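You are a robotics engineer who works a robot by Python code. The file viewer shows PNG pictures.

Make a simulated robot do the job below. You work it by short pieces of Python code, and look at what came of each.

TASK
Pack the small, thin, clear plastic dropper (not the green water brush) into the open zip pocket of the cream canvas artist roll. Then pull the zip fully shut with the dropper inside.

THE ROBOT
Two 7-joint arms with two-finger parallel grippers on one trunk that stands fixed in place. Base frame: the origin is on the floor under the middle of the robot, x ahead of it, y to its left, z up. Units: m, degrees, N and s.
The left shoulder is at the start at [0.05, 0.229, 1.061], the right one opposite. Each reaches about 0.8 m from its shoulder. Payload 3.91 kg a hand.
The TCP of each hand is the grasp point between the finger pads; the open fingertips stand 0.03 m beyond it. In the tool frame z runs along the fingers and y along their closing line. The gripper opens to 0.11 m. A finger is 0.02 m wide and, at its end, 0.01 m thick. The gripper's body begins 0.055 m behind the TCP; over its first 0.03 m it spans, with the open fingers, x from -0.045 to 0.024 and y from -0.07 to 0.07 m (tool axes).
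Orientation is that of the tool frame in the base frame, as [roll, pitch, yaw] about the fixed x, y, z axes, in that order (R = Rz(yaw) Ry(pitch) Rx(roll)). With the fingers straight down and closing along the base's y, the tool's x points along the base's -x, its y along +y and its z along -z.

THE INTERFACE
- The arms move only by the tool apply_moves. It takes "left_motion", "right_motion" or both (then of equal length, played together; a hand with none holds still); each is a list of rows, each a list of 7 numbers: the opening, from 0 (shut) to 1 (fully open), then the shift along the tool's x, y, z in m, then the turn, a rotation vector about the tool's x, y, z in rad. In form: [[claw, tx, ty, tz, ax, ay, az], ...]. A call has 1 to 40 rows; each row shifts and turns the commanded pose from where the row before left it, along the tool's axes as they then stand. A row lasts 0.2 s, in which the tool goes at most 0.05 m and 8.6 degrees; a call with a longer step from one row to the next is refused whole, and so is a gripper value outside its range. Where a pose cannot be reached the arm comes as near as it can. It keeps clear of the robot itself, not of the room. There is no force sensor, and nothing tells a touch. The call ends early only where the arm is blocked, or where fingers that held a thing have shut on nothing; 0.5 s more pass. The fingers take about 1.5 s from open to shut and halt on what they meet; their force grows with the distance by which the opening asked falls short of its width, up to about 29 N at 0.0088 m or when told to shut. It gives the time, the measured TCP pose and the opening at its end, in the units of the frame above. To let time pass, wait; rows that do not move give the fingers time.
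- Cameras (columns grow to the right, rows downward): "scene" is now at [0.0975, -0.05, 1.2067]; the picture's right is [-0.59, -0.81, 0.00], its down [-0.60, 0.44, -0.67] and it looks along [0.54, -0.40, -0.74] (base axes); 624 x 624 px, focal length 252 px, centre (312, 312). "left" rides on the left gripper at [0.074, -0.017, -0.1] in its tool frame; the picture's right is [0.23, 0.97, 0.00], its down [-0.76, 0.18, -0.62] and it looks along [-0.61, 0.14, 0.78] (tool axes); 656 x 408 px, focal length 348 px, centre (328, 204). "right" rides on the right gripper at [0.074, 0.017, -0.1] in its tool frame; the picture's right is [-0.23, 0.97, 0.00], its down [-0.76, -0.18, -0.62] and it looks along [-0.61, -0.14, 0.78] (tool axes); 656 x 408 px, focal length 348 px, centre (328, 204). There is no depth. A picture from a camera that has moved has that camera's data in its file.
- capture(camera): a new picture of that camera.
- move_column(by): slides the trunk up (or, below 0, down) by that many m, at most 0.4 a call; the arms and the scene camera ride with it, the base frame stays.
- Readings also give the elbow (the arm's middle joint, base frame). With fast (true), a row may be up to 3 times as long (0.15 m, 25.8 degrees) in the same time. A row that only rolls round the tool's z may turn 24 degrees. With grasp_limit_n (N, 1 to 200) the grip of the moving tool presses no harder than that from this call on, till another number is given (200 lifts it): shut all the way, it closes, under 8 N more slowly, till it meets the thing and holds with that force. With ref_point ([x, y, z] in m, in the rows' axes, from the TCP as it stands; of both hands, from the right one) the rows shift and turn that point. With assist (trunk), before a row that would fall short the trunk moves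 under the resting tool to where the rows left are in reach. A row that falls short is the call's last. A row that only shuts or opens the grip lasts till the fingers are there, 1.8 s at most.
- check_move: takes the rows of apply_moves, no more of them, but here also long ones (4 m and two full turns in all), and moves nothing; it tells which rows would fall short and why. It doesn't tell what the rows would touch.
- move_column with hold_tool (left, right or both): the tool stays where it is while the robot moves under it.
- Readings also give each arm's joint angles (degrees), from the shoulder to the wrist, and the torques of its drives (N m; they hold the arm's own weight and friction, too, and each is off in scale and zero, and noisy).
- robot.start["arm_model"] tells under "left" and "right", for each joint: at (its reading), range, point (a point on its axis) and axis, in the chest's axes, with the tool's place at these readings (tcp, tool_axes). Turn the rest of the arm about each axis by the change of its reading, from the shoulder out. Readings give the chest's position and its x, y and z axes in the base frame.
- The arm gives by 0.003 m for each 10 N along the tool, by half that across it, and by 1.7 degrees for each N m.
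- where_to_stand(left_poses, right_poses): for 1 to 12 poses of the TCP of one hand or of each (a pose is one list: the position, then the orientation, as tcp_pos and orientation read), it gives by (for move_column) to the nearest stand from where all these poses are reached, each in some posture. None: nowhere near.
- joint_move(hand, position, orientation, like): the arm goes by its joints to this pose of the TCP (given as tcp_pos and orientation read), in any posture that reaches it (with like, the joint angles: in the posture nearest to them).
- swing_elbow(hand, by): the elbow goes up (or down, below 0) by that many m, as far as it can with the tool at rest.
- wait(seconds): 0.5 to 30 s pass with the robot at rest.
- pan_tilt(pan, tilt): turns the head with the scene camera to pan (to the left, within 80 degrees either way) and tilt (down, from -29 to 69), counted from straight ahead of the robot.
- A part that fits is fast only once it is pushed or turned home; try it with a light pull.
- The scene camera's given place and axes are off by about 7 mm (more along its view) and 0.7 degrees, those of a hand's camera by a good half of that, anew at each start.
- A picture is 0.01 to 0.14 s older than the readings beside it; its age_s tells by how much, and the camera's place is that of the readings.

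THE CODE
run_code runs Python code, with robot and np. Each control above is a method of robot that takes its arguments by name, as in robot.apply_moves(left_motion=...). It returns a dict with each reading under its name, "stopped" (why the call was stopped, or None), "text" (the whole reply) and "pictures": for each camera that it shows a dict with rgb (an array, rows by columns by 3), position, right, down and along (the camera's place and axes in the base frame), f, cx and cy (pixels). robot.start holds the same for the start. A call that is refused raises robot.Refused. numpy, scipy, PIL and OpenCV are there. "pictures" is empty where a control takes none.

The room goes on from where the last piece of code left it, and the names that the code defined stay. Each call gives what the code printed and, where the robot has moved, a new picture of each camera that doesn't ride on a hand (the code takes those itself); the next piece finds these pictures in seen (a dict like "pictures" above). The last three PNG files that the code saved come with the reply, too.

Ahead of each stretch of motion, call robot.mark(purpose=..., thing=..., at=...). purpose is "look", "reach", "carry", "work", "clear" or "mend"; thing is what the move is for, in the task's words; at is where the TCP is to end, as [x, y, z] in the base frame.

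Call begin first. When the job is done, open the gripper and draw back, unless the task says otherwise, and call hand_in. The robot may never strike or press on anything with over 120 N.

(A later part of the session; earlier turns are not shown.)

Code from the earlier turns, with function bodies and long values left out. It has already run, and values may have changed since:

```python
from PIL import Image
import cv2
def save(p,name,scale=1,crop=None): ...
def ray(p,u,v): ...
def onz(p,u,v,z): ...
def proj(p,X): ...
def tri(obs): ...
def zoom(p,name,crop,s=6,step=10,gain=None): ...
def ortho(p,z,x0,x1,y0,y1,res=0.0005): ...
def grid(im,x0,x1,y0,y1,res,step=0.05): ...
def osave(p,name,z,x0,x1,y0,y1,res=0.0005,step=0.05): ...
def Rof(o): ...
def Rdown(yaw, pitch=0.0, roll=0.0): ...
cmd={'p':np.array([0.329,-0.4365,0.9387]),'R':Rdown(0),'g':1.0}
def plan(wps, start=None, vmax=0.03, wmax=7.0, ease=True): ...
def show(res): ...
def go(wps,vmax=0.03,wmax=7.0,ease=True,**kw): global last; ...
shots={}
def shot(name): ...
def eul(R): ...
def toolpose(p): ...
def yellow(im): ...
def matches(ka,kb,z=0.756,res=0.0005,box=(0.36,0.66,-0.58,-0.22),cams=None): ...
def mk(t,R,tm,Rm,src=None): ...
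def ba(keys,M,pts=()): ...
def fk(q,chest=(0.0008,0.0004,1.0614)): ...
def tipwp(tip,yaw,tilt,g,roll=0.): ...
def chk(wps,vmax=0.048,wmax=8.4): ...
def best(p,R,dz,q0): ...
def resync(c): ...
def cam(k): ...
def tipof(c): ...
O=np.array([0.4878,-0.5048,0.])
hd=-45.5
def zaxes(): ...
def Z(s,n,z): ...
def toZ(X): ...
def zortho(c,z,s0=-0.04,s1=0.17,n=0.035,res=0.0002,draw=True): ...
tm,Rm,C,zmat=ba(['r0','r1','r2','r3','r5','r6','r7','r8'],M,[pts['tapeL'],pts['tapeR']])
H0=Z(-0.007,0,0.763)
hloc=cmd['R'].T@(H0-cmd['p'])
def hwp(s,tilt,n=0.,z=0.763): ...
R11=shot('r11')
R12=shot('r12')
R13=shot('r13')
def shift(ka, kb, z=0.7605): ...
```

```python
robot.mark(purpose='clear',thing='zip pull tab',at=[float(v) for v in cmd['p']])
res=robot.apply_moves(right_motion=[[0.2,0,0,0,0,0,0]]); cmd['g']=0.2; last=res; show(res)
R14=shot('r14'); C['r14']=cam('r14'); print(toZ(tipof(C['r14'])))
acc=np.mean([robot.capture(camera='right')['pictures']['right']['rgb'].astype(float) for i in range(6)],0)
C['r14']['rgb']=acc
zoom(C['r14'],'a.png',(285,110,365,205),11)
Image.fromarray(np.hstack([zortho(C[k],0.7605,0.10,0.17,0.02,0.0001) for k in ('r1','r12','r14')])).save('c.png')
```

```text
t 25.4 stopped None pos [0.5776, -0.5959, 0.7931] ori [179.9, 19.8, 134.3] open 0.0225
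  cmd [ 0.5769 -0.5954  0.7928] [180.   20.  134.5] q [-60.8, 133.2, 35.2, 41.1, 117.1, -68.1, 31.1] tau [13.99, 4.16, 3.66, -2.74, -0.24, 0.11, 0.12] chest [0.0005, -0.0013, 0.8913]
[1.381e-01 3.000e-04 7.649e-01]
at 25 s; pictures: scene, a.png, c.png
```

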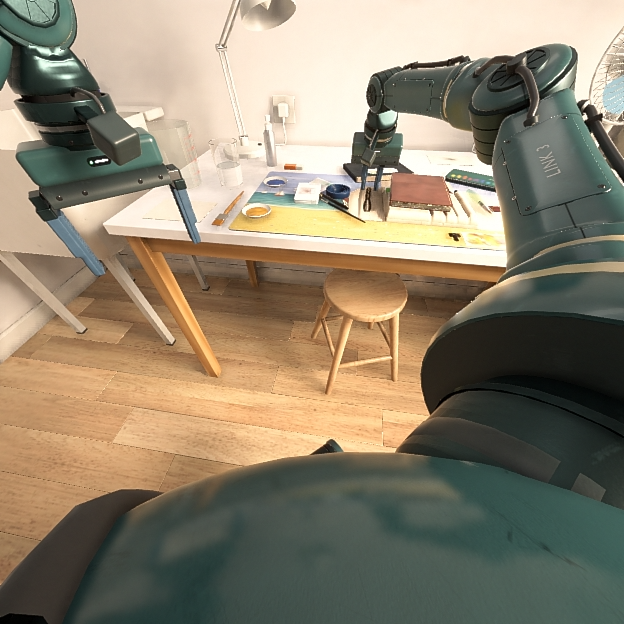

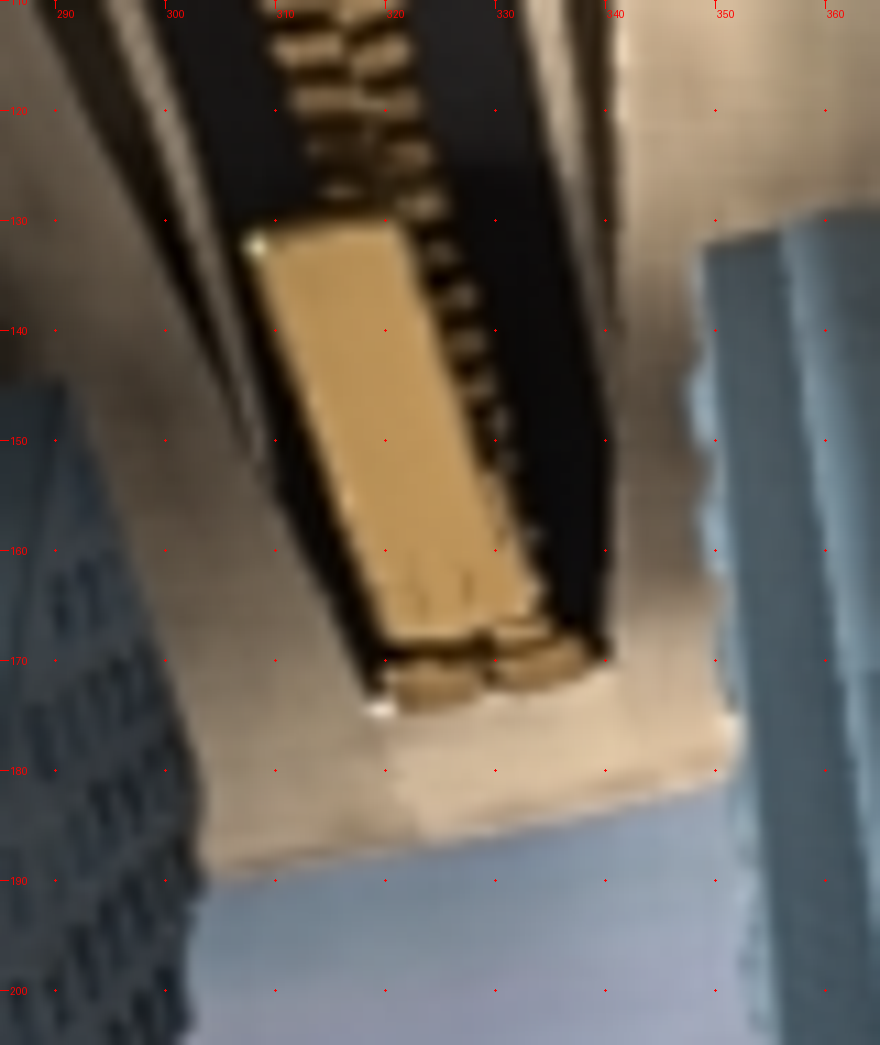

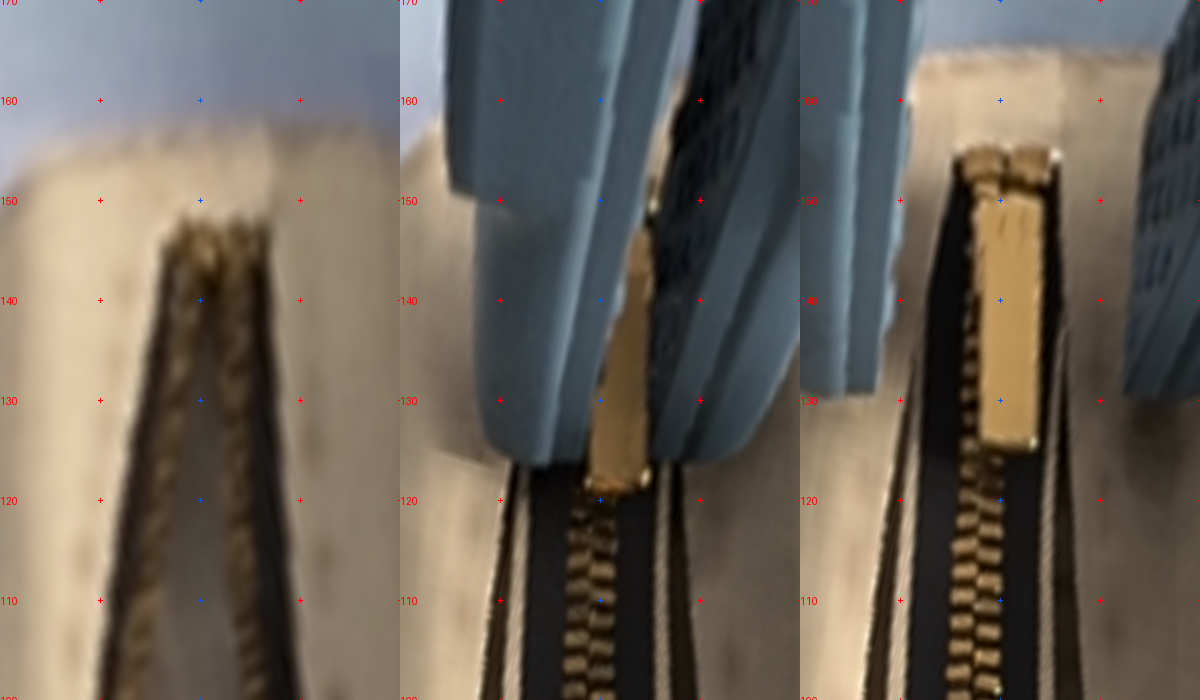

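```python
def jac(q):
    J=[]
    t0,R0_,_=fk(q);p0=t0+R0_@hloc
    for i in range(7):
        qq=list(q);qq[i]+=0.01;t,R,_=fk(qq);J.append((t+R@hloc-p0)/np.radians(0.01))
    return np.array(J)
es,en=zaxes();B=np.stack([es,en,[0,0,1]],1)
W=1/np.array([.6,.6,.4,.3,.1,.08,.08])
for name,q,d in [('r13',[-60.5,133.0,35.1,41.6,116.9,-68.0,31.4],np.array([13.99,5.68,4.51,-3.65,-0.35,0.99,-0.07])-[13.99,4.16,3.66,-2.74,-0.24,0.11,0.12]),
                 ('r10',[-23.7,117.3,17.7,100.4,89.6,-68.0,70.3],np.array([8.76,8.46,7.47,-1.3,-0.02,0.64,0.19])-[8.51,8.19,6.28,-1.97,-0.39,-0.02,0.08])]:
    J=jac(q)@B;print(name,np.round(J,3).tolist(),np.linalg.lstsq(J*W[:,None],d*W,rcond=None)[0])
J=jac([-31.7,120.5,22.1,87.9,99.1,-68.1,59.8])@B
print(np.round(J,3),np.linalg.solve(J[4:6,:2],[-0.28+0.33,0.81-0.0]))
Image.fromarray(np.hstack([zortho(C['r14'],z,0.12,0.165,0.012,0.00005) for z in (0.7595,0.762)]+[zortho(C['r9'],0.762,-0.03,0.015,0.012,0.00005)[:900]])).save('c.png') if False else None
a=[zortho(C['r14'],0.762,0.12,0.165,0.012,0.00005)[:899],zortho(C['r9'],0.762,-0.03,0.015,0.012,0.00005)[:899],zortho(C['r7'],0.762,-0.03,0.015,0.012,0.00005)[:899]]
Image.fromarray(np.hstack(a)).save('c.png')
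```

```text
r13 [[0.09, 0.091, 0.539], [-0.059, 0.52, 0.186], [-0.029, 0.337, 0.169], [-0.228, 0.228, -0.227], [-0.1, 0.175, -0.039], [0.178, 0.116, 0.069], [-0.0, -0.006, -0.0]] [3.67013605 1.72549276 0.67480843]
r10 [[0.09, 0.091, 0.433], [0.036, 0.117, 0.248], [0.013, 0.306, 0.335], [-0.319, 0.154, -0.155], [-0.175, 0.068, -0.086], [0.068, 0.211, 0.033], [-0.0, -0.006, -0.0]] [-0.84242202  3.35902358  0.2368025 ]
[[ 0.09   0.092  0.453]
 [ 0.015  0.199  0.248]
 [ 0.002  0.33   0.313]
 [-0.306  0.165 -0.168]
 [-0.167  0.102 -0.066]
 [ 0.105  0.194  0.04 ]
 [-0.    -0.006  0.   ]] [1.6913292  3.26832944]
at 25 s; pictures: c.png
```

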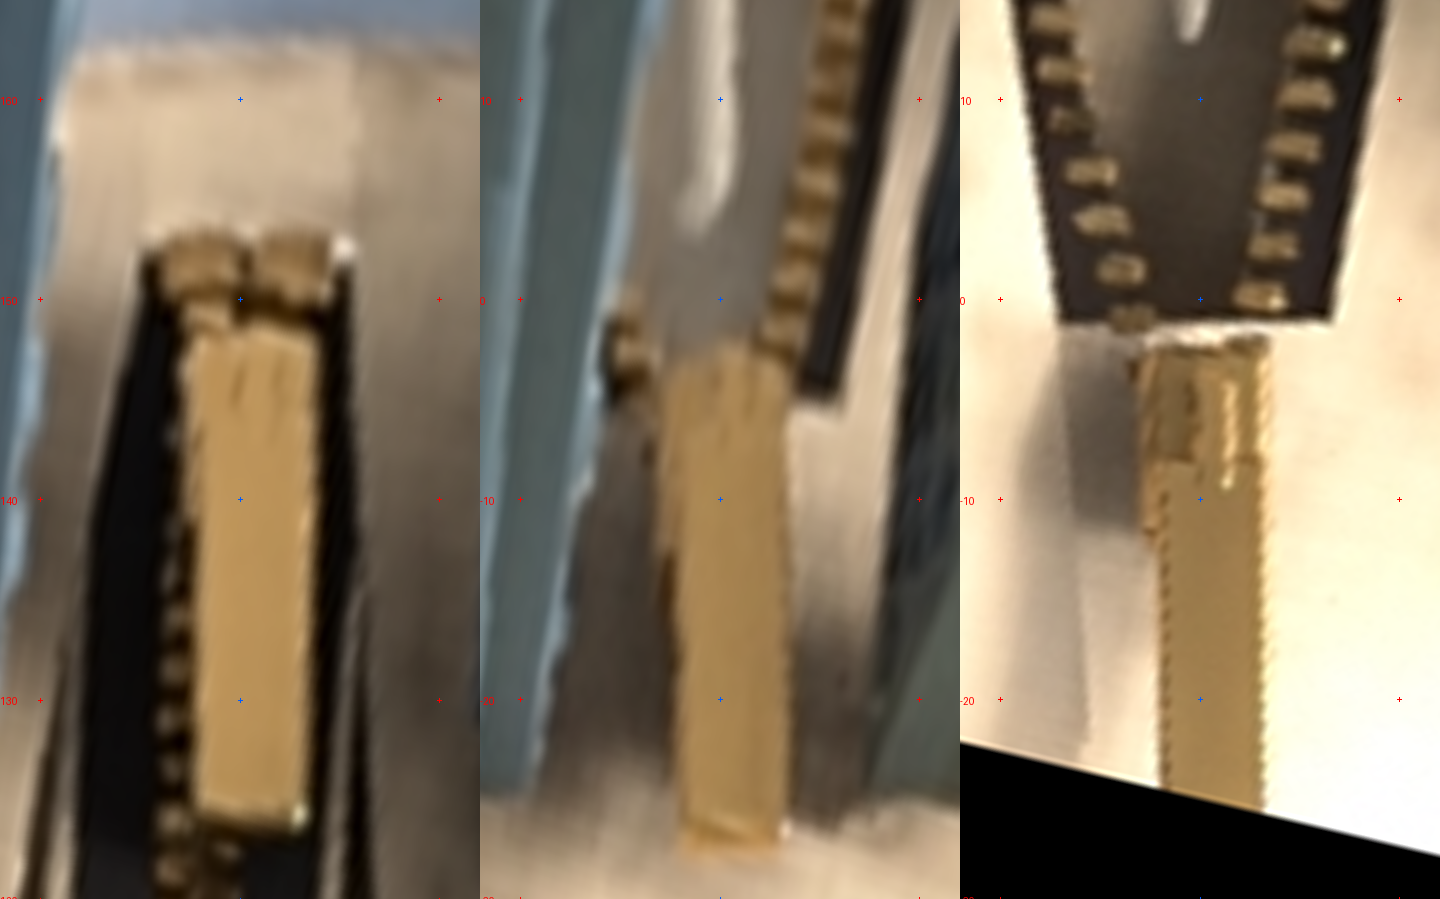

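```python
w=[tipwp(Z(0.1460,0,0.7655),hd,25,.13)]
print(chk(w+[tipwp(Z(0.146,0,0.762),hd,25,.13),tipwp(Z(0.157,0,0.762),hd,25,.13)],vmax=0.004))
robot.mark(purpose='work',thing='zip of the artist roll pocket',at=[float(v) for v in tipwp(Z(0.151,0,0.765),hd,25,0)[0]])
go(w,vmax=0.006,wmax=3)
shot('r15'); C['r15']=cam('r15'); print(toZ(tipof(C['r15'])))
res=robot.apply_moves(right_motion=[[0,0,0,0,0,0,0]],grasp_limit_n=28); cmd['g']=0.; last=res; show(res)
shot('r16'); C['r16']=cam('r16'); print(toZ(tipof(C['r16'])))
zoom(shots['r15'],'a.png',(265,70,385,205),7)
zoom(shots['r16'],'b.png',(265,70,385,205),7)
```

```text
(6, 'every row is in reach')
t 26.5 stopped None pos [0.5815, -0.5995, 0.7928] ori [179.8, 24.8, 134.4] open 0.0154
  cmd [ 0.5812 -0.5999  0.7927] [-180.    25.   134.5] q [-57.7, 131.3, 32.8, 47.6, 112.5, -62.0, 36.0] tau [13.43, 4.72, 4.19, -3.22, -0.21, 0.11, 0.11] chest [0.0005, -0.0013, 0.8913]
[0.146  0.0009 0.766 ]
t 27.1 stopped None pos [0.5814, -0.5996, 0.7929] ori [179.8, 24.8, 134.3] open 0.0051
  cmd [ 0.5812 -0.5999  0.7927] [-180.    25.   134.5] q [-57.7, 131.3, 32.8, 47.6, 112.5, -62.0, 36.0] tau [13.12, 5.08, 4.37, -3.19, -0.23, 0.13, 0.1] chest [0.0005, -0.0013, 0.8913]
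[0.146  0.0008 0.766 ]
at 27 s; pictures: scene, a.png, b.png
```

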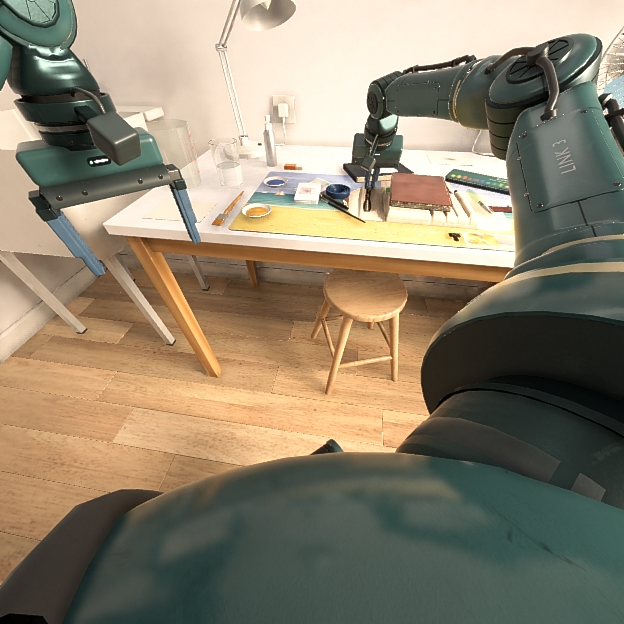

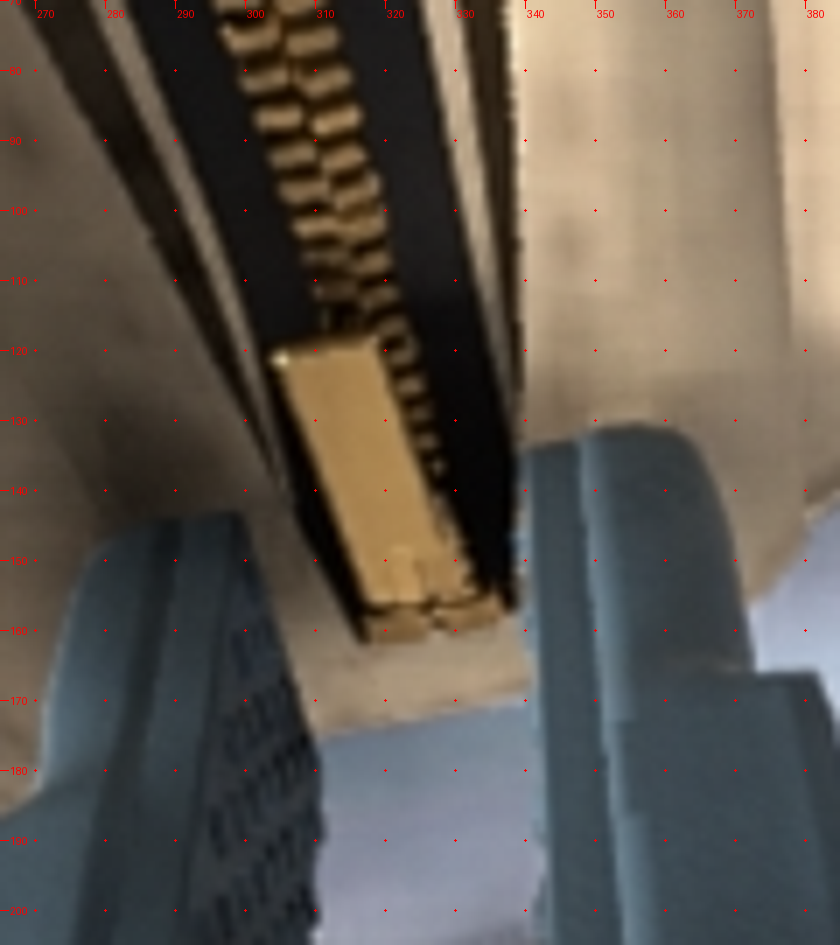

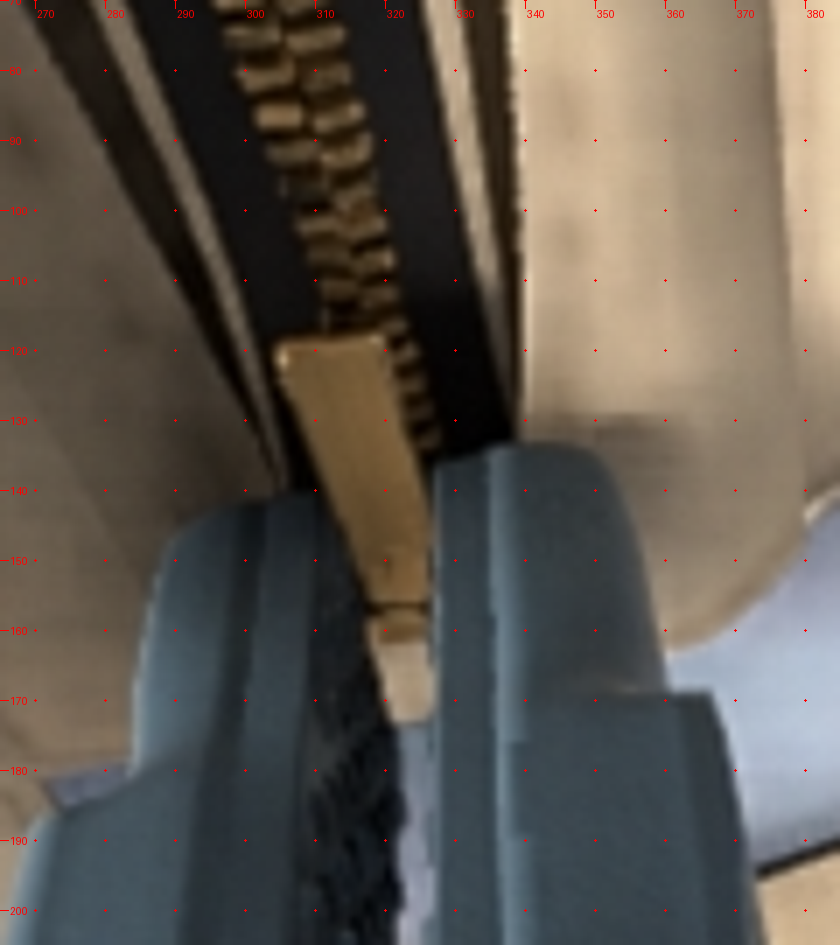

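```python
tau0=np.array(last['right_joint torques'])
go([tipwp(Z(0.146,0,0.7625),hd,25,0),tipwp(Z(0.151,0,0.7625),hd,25,0)],vmax=0.002,wmax=3)
shot('r17'); C['r17']=cam('r17'); print(toZ(tipof(C['r17'])))
J=jac(last['right_joint angles'])@B;print('force',np.linalg.lstsq(J*W[:,None],(np.array(last['right_joint torques'])-tau0)*W,rcond=None)[0])
print(shift('r16','r17'))
zoom(shots['r17'],'b.png',(265,70,385,205),7)
Image.fromarray(np.hstack([zortho(C[k],0.7605,0.10,0.18,0.03,0.0001) for k in ('r16','r17')])).save('c.png')
```

```text
t 28.4 stopped None pos [0.5827, -0.6026, 0.7935] ori [179.9, 24.4, 134.0] open 0.0044
  cmd [ 0.5848 -0.6035  0.7897] [-180.    25.   134.5] q [-59.3, 132.1, 33.7, 44.8, 113.7, -62.8, 34.5] tau [11.37, 3.97, 3.28, -3.98, -0.7, 1.16, -0.05] chest [0.0001, -0.0008, 0.8913]
[ 1.483e-01 -3.000e-04  7.667e-01]
force [ 8.06342459  0.47885931 -4.66941568]
(np.float64(0.2), np.float64(-0.5), np.float32(0.986614))
at 28 s; pictures: scene, b.png, c.png
```

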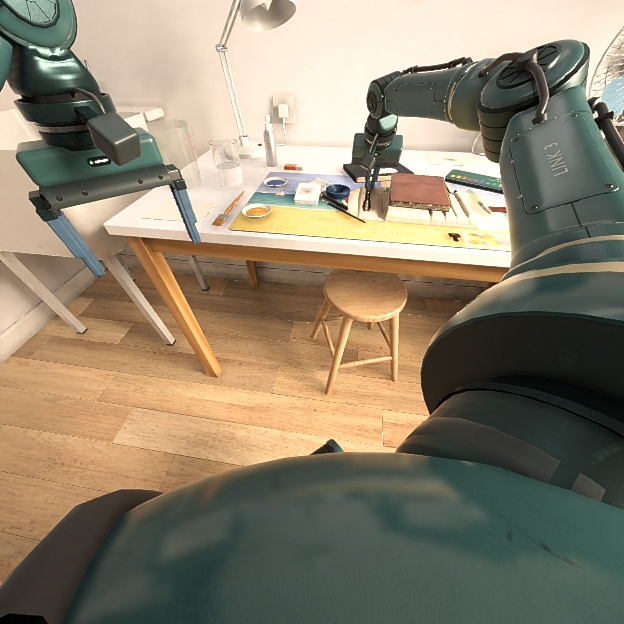

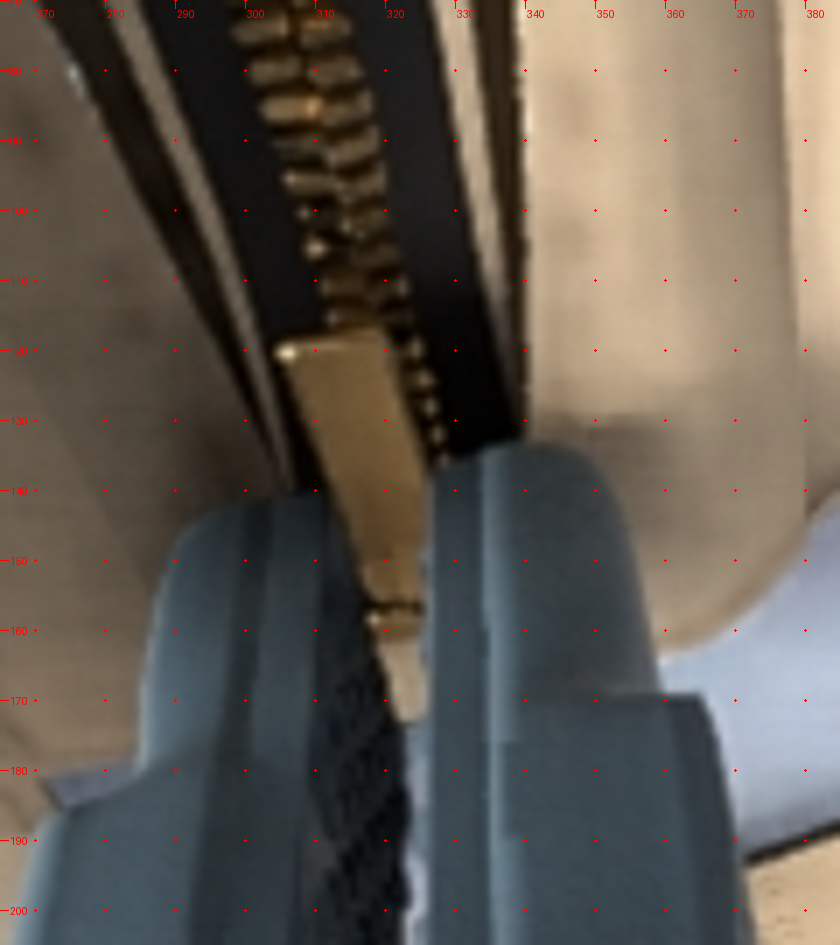

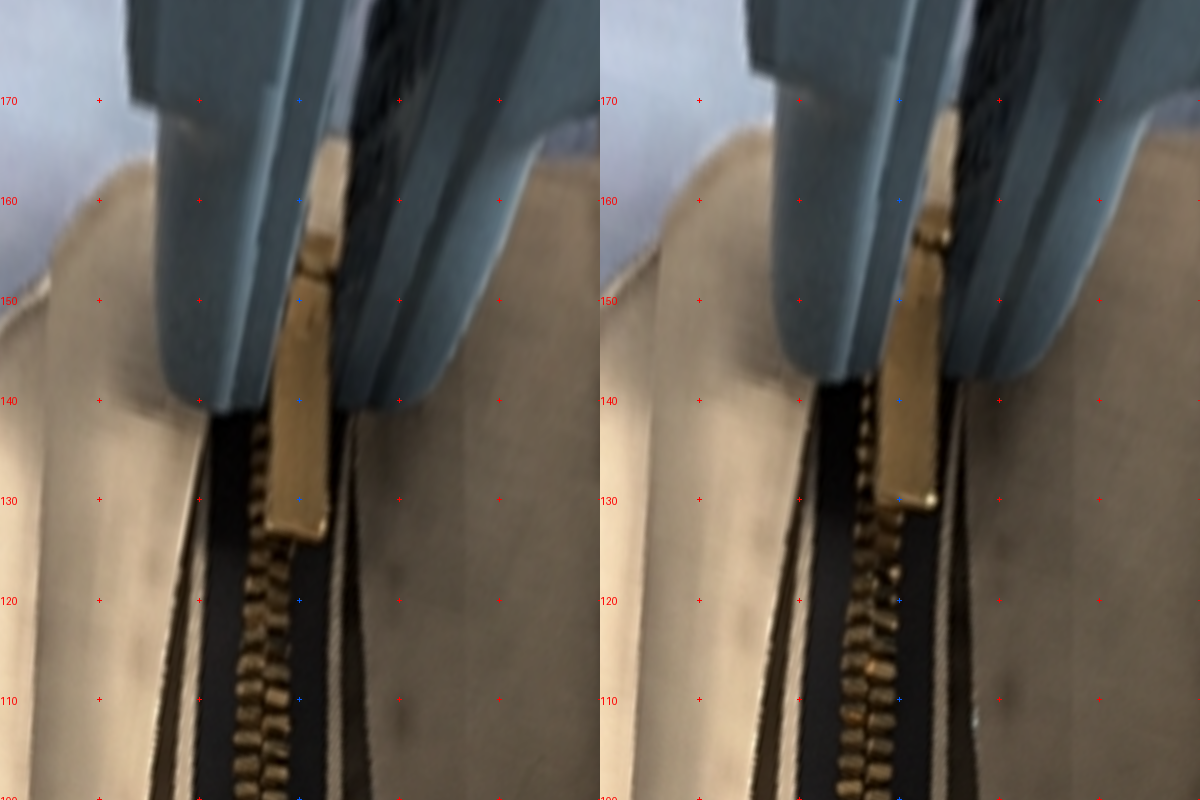

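```python
end=tipwp(Z(0.02,0.0,0.875),hd,8,.8)
robot.mark(purpose='clear',thing='zip pull tab',at=[float(v) for v in end[0]])
r1,s1=plan([tipwp(Z(0.1487,0,0.7662),hd,25,0)],vmax=0.01)
s1['g']=0.2
r2,s2=plan([tipwp(Z(0.1465,0,0.785),hd,25,.2),tipwp(Z(0.125,0,0.825),hd,22,.3),end],start=s1,vmax=0.028)
res=robot.apply_moves(right_motion=r1+[[0.2,0,0,0,0,0,0]]+r2); cmd.update(s2); last=res; show(res)
R18=shot('r18'); C['r18']=cam('r18'); save(R18,'a.png',2)
Image.fromarray(np.hstack([zortho(C[k],0.7595,-0.05,0.19,0.06,0.00022) for k in ('r1','r18')])).save('b.png')
zoom(robot.capture(camera='scene')['pictures']['scene'],'c.png',(210,130,560,270),4,50)
```

```text
t 31.0 stopped None pos [0.4983, -0.5175, 0.9058] ori [179.9, 8.2, 134.5] open 0.0878
  cmd [ 0.4989 -0.5161  0.9047] [-180.     8.   134.5] q [-35.9, 129.7, 32.8, 60.9, 116.8, -90.4, 40.9] tau [10.45, 8.06, 5.52, -2.84, -0.03, -0.13, 0.09] chest [0.0005, -0.0013, 0.8913]
at 31 s; pictures: scene, a.png, b.png, c.png
```

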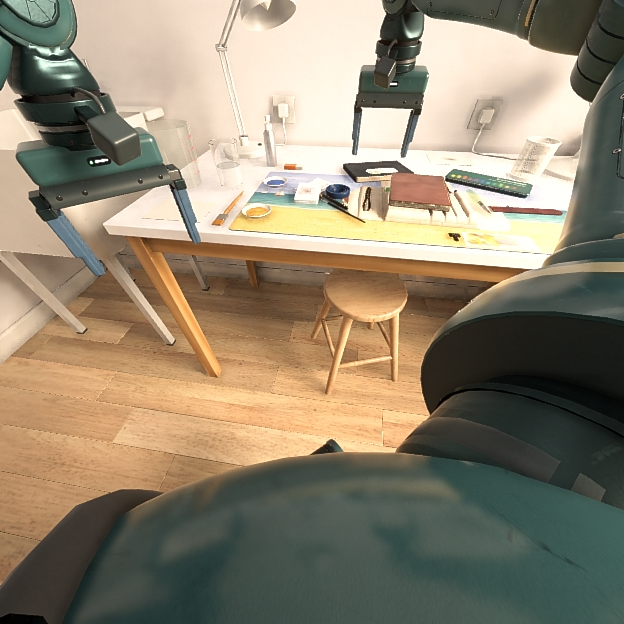

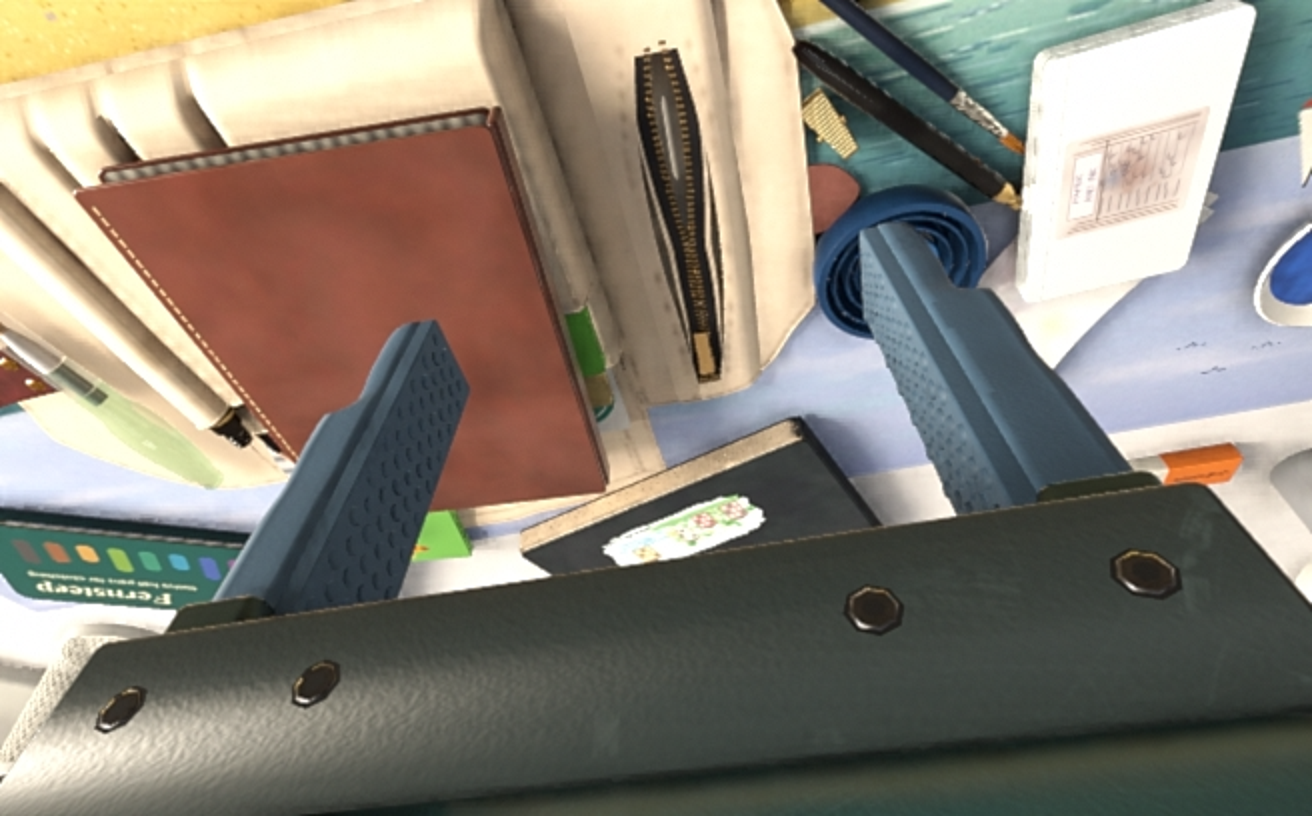

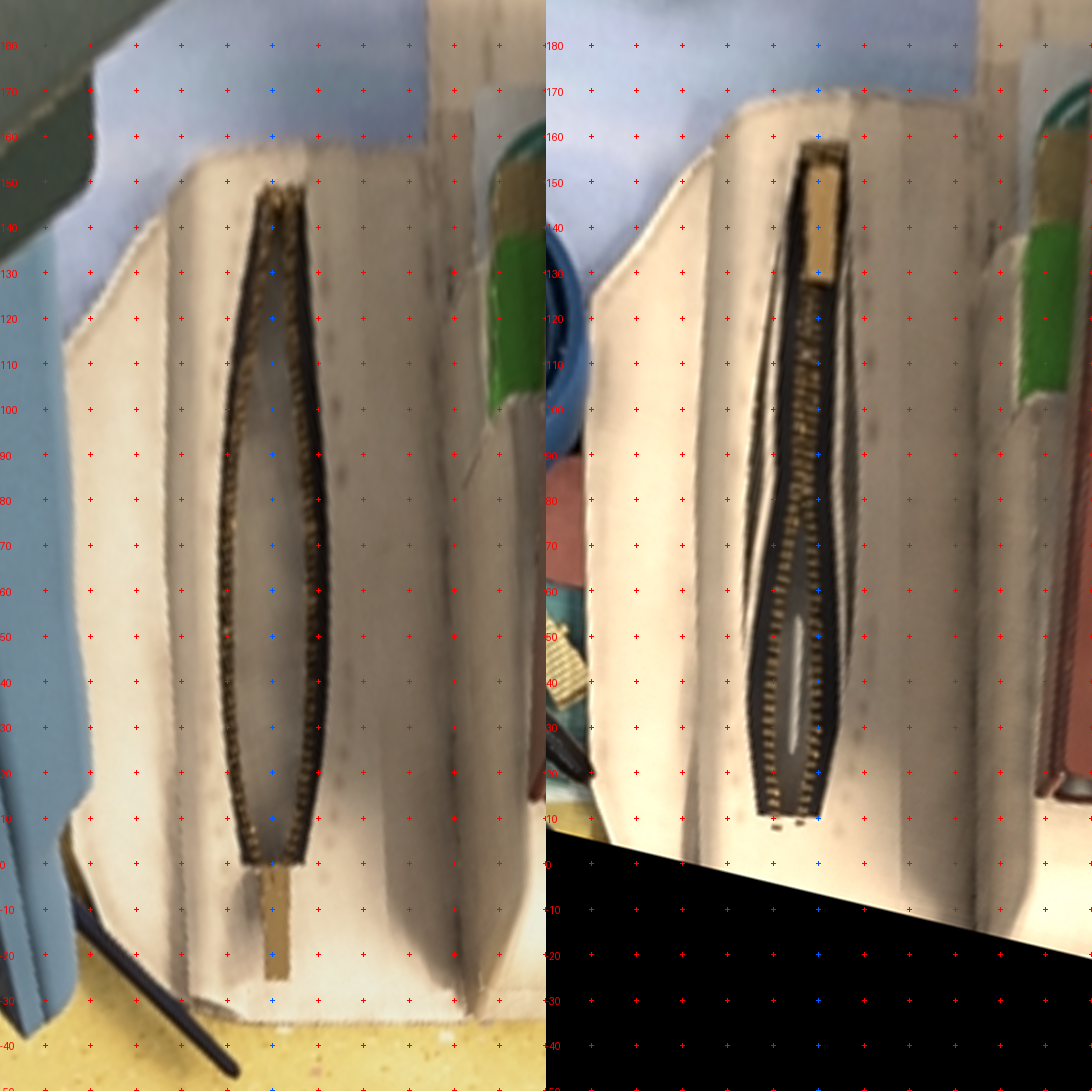

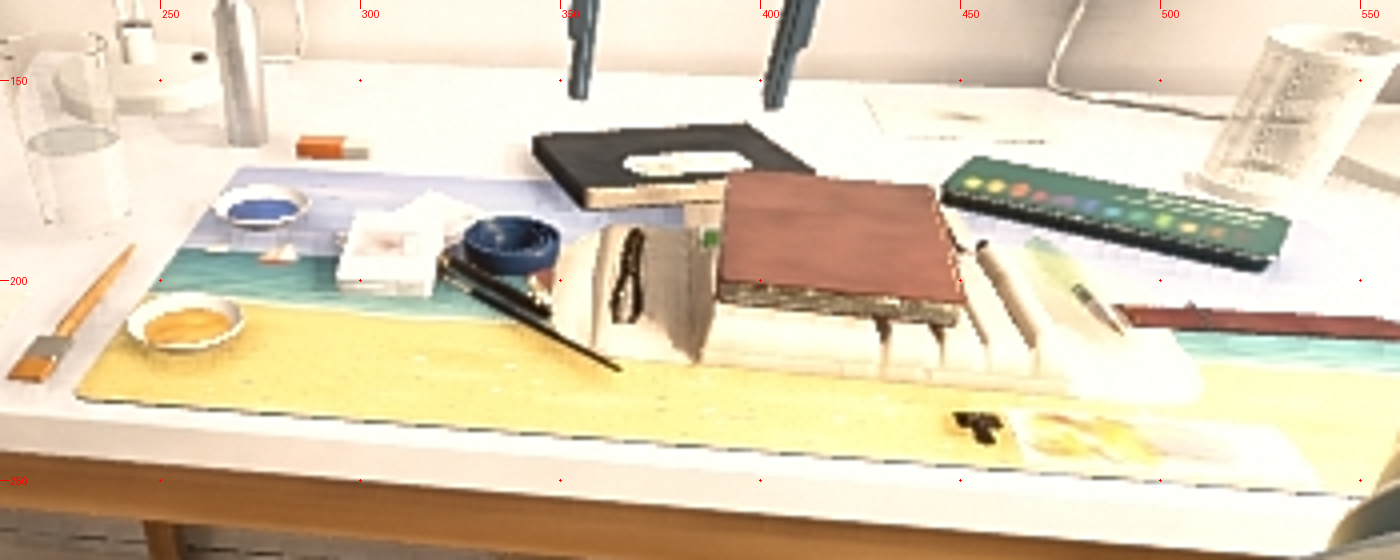

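```python
C['r18']['rgb']=np.mean([robot.capture(camera='right')['pictures']['right']['rgb'].astype(float) for i in range(10)],0)
zoom(C['r18'],'a.png',(295,10,385,200),7)
O0=O.copy();hd0=hd
a=(onz(C['r18'],317.5,29,0.7598)+onz(C['r18'],338.5,24.2,0.7592))/2; b=onz(C['r18'],355,189.5,0.7605)
O1=np.r_[a[:2],0];hd1=np.degrees(np.arctan2(*(b-a)[1::-1]));print(toZ(a),toZ(b),hd1,np.linalg.norm(b-a))
def inroll(k,after,**kw):
    global O,hd
    O,hd=(O1,hd1) if after else (O0,hd0)
    im=zortho(C[k],0.7598,-0.01,0.155,0.02,**kw);O,hd=O0,hd0;return im
Image.fromarray(np.hstack([inroll('r1',0,res=0.00014),inroll('r5',0,res=0.00014),inroll('r7',0,res=0.00014),inroll('r18',1,res=0.00014)])).save('b.png')
```

```text
[0.0106 0.0068 0.7595] [ 1.561e-01 -6.000e-04  7.605e-01] -48.41082892414773 0.14567634081798406
at 31 s; pictures: a.png, b.png
```

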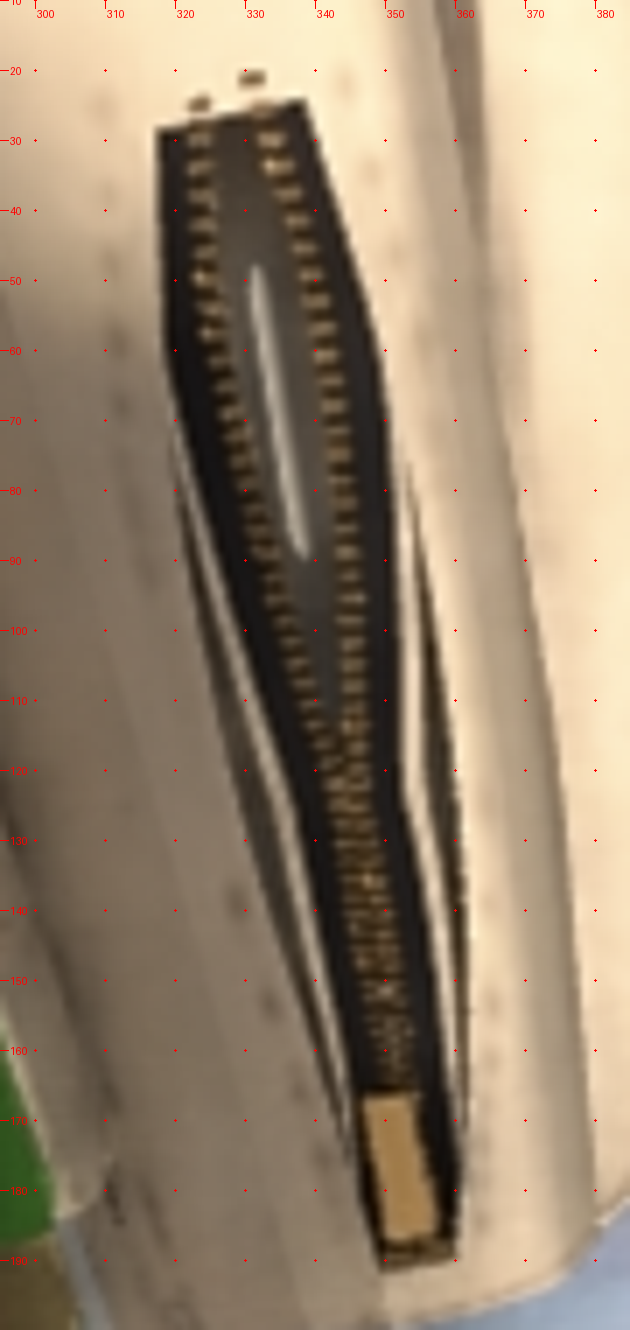

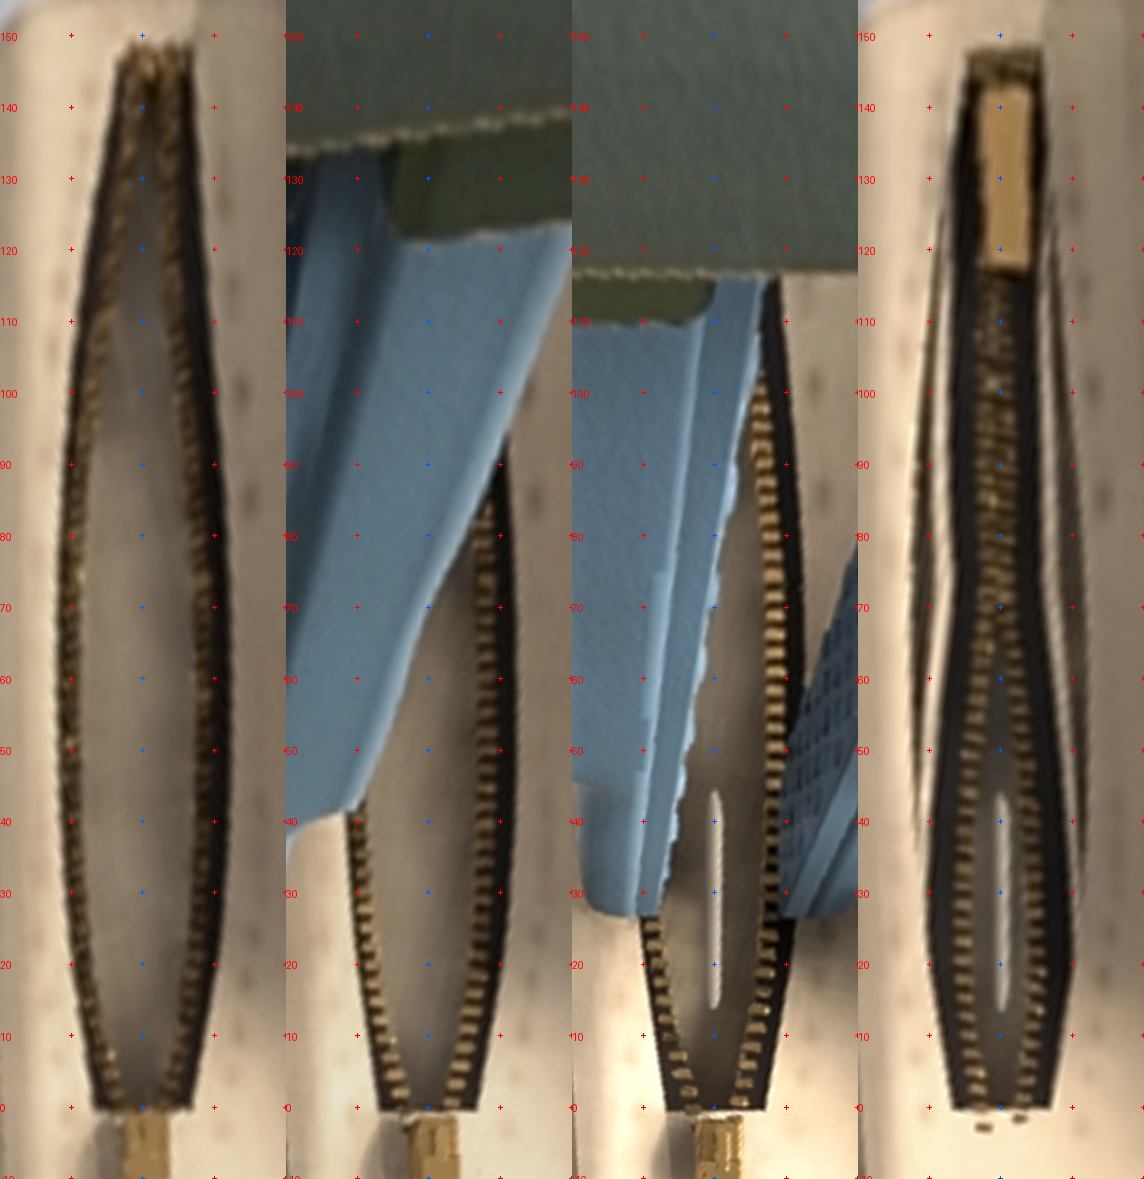

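Request:
hand_in()

```text
Handed in.
```

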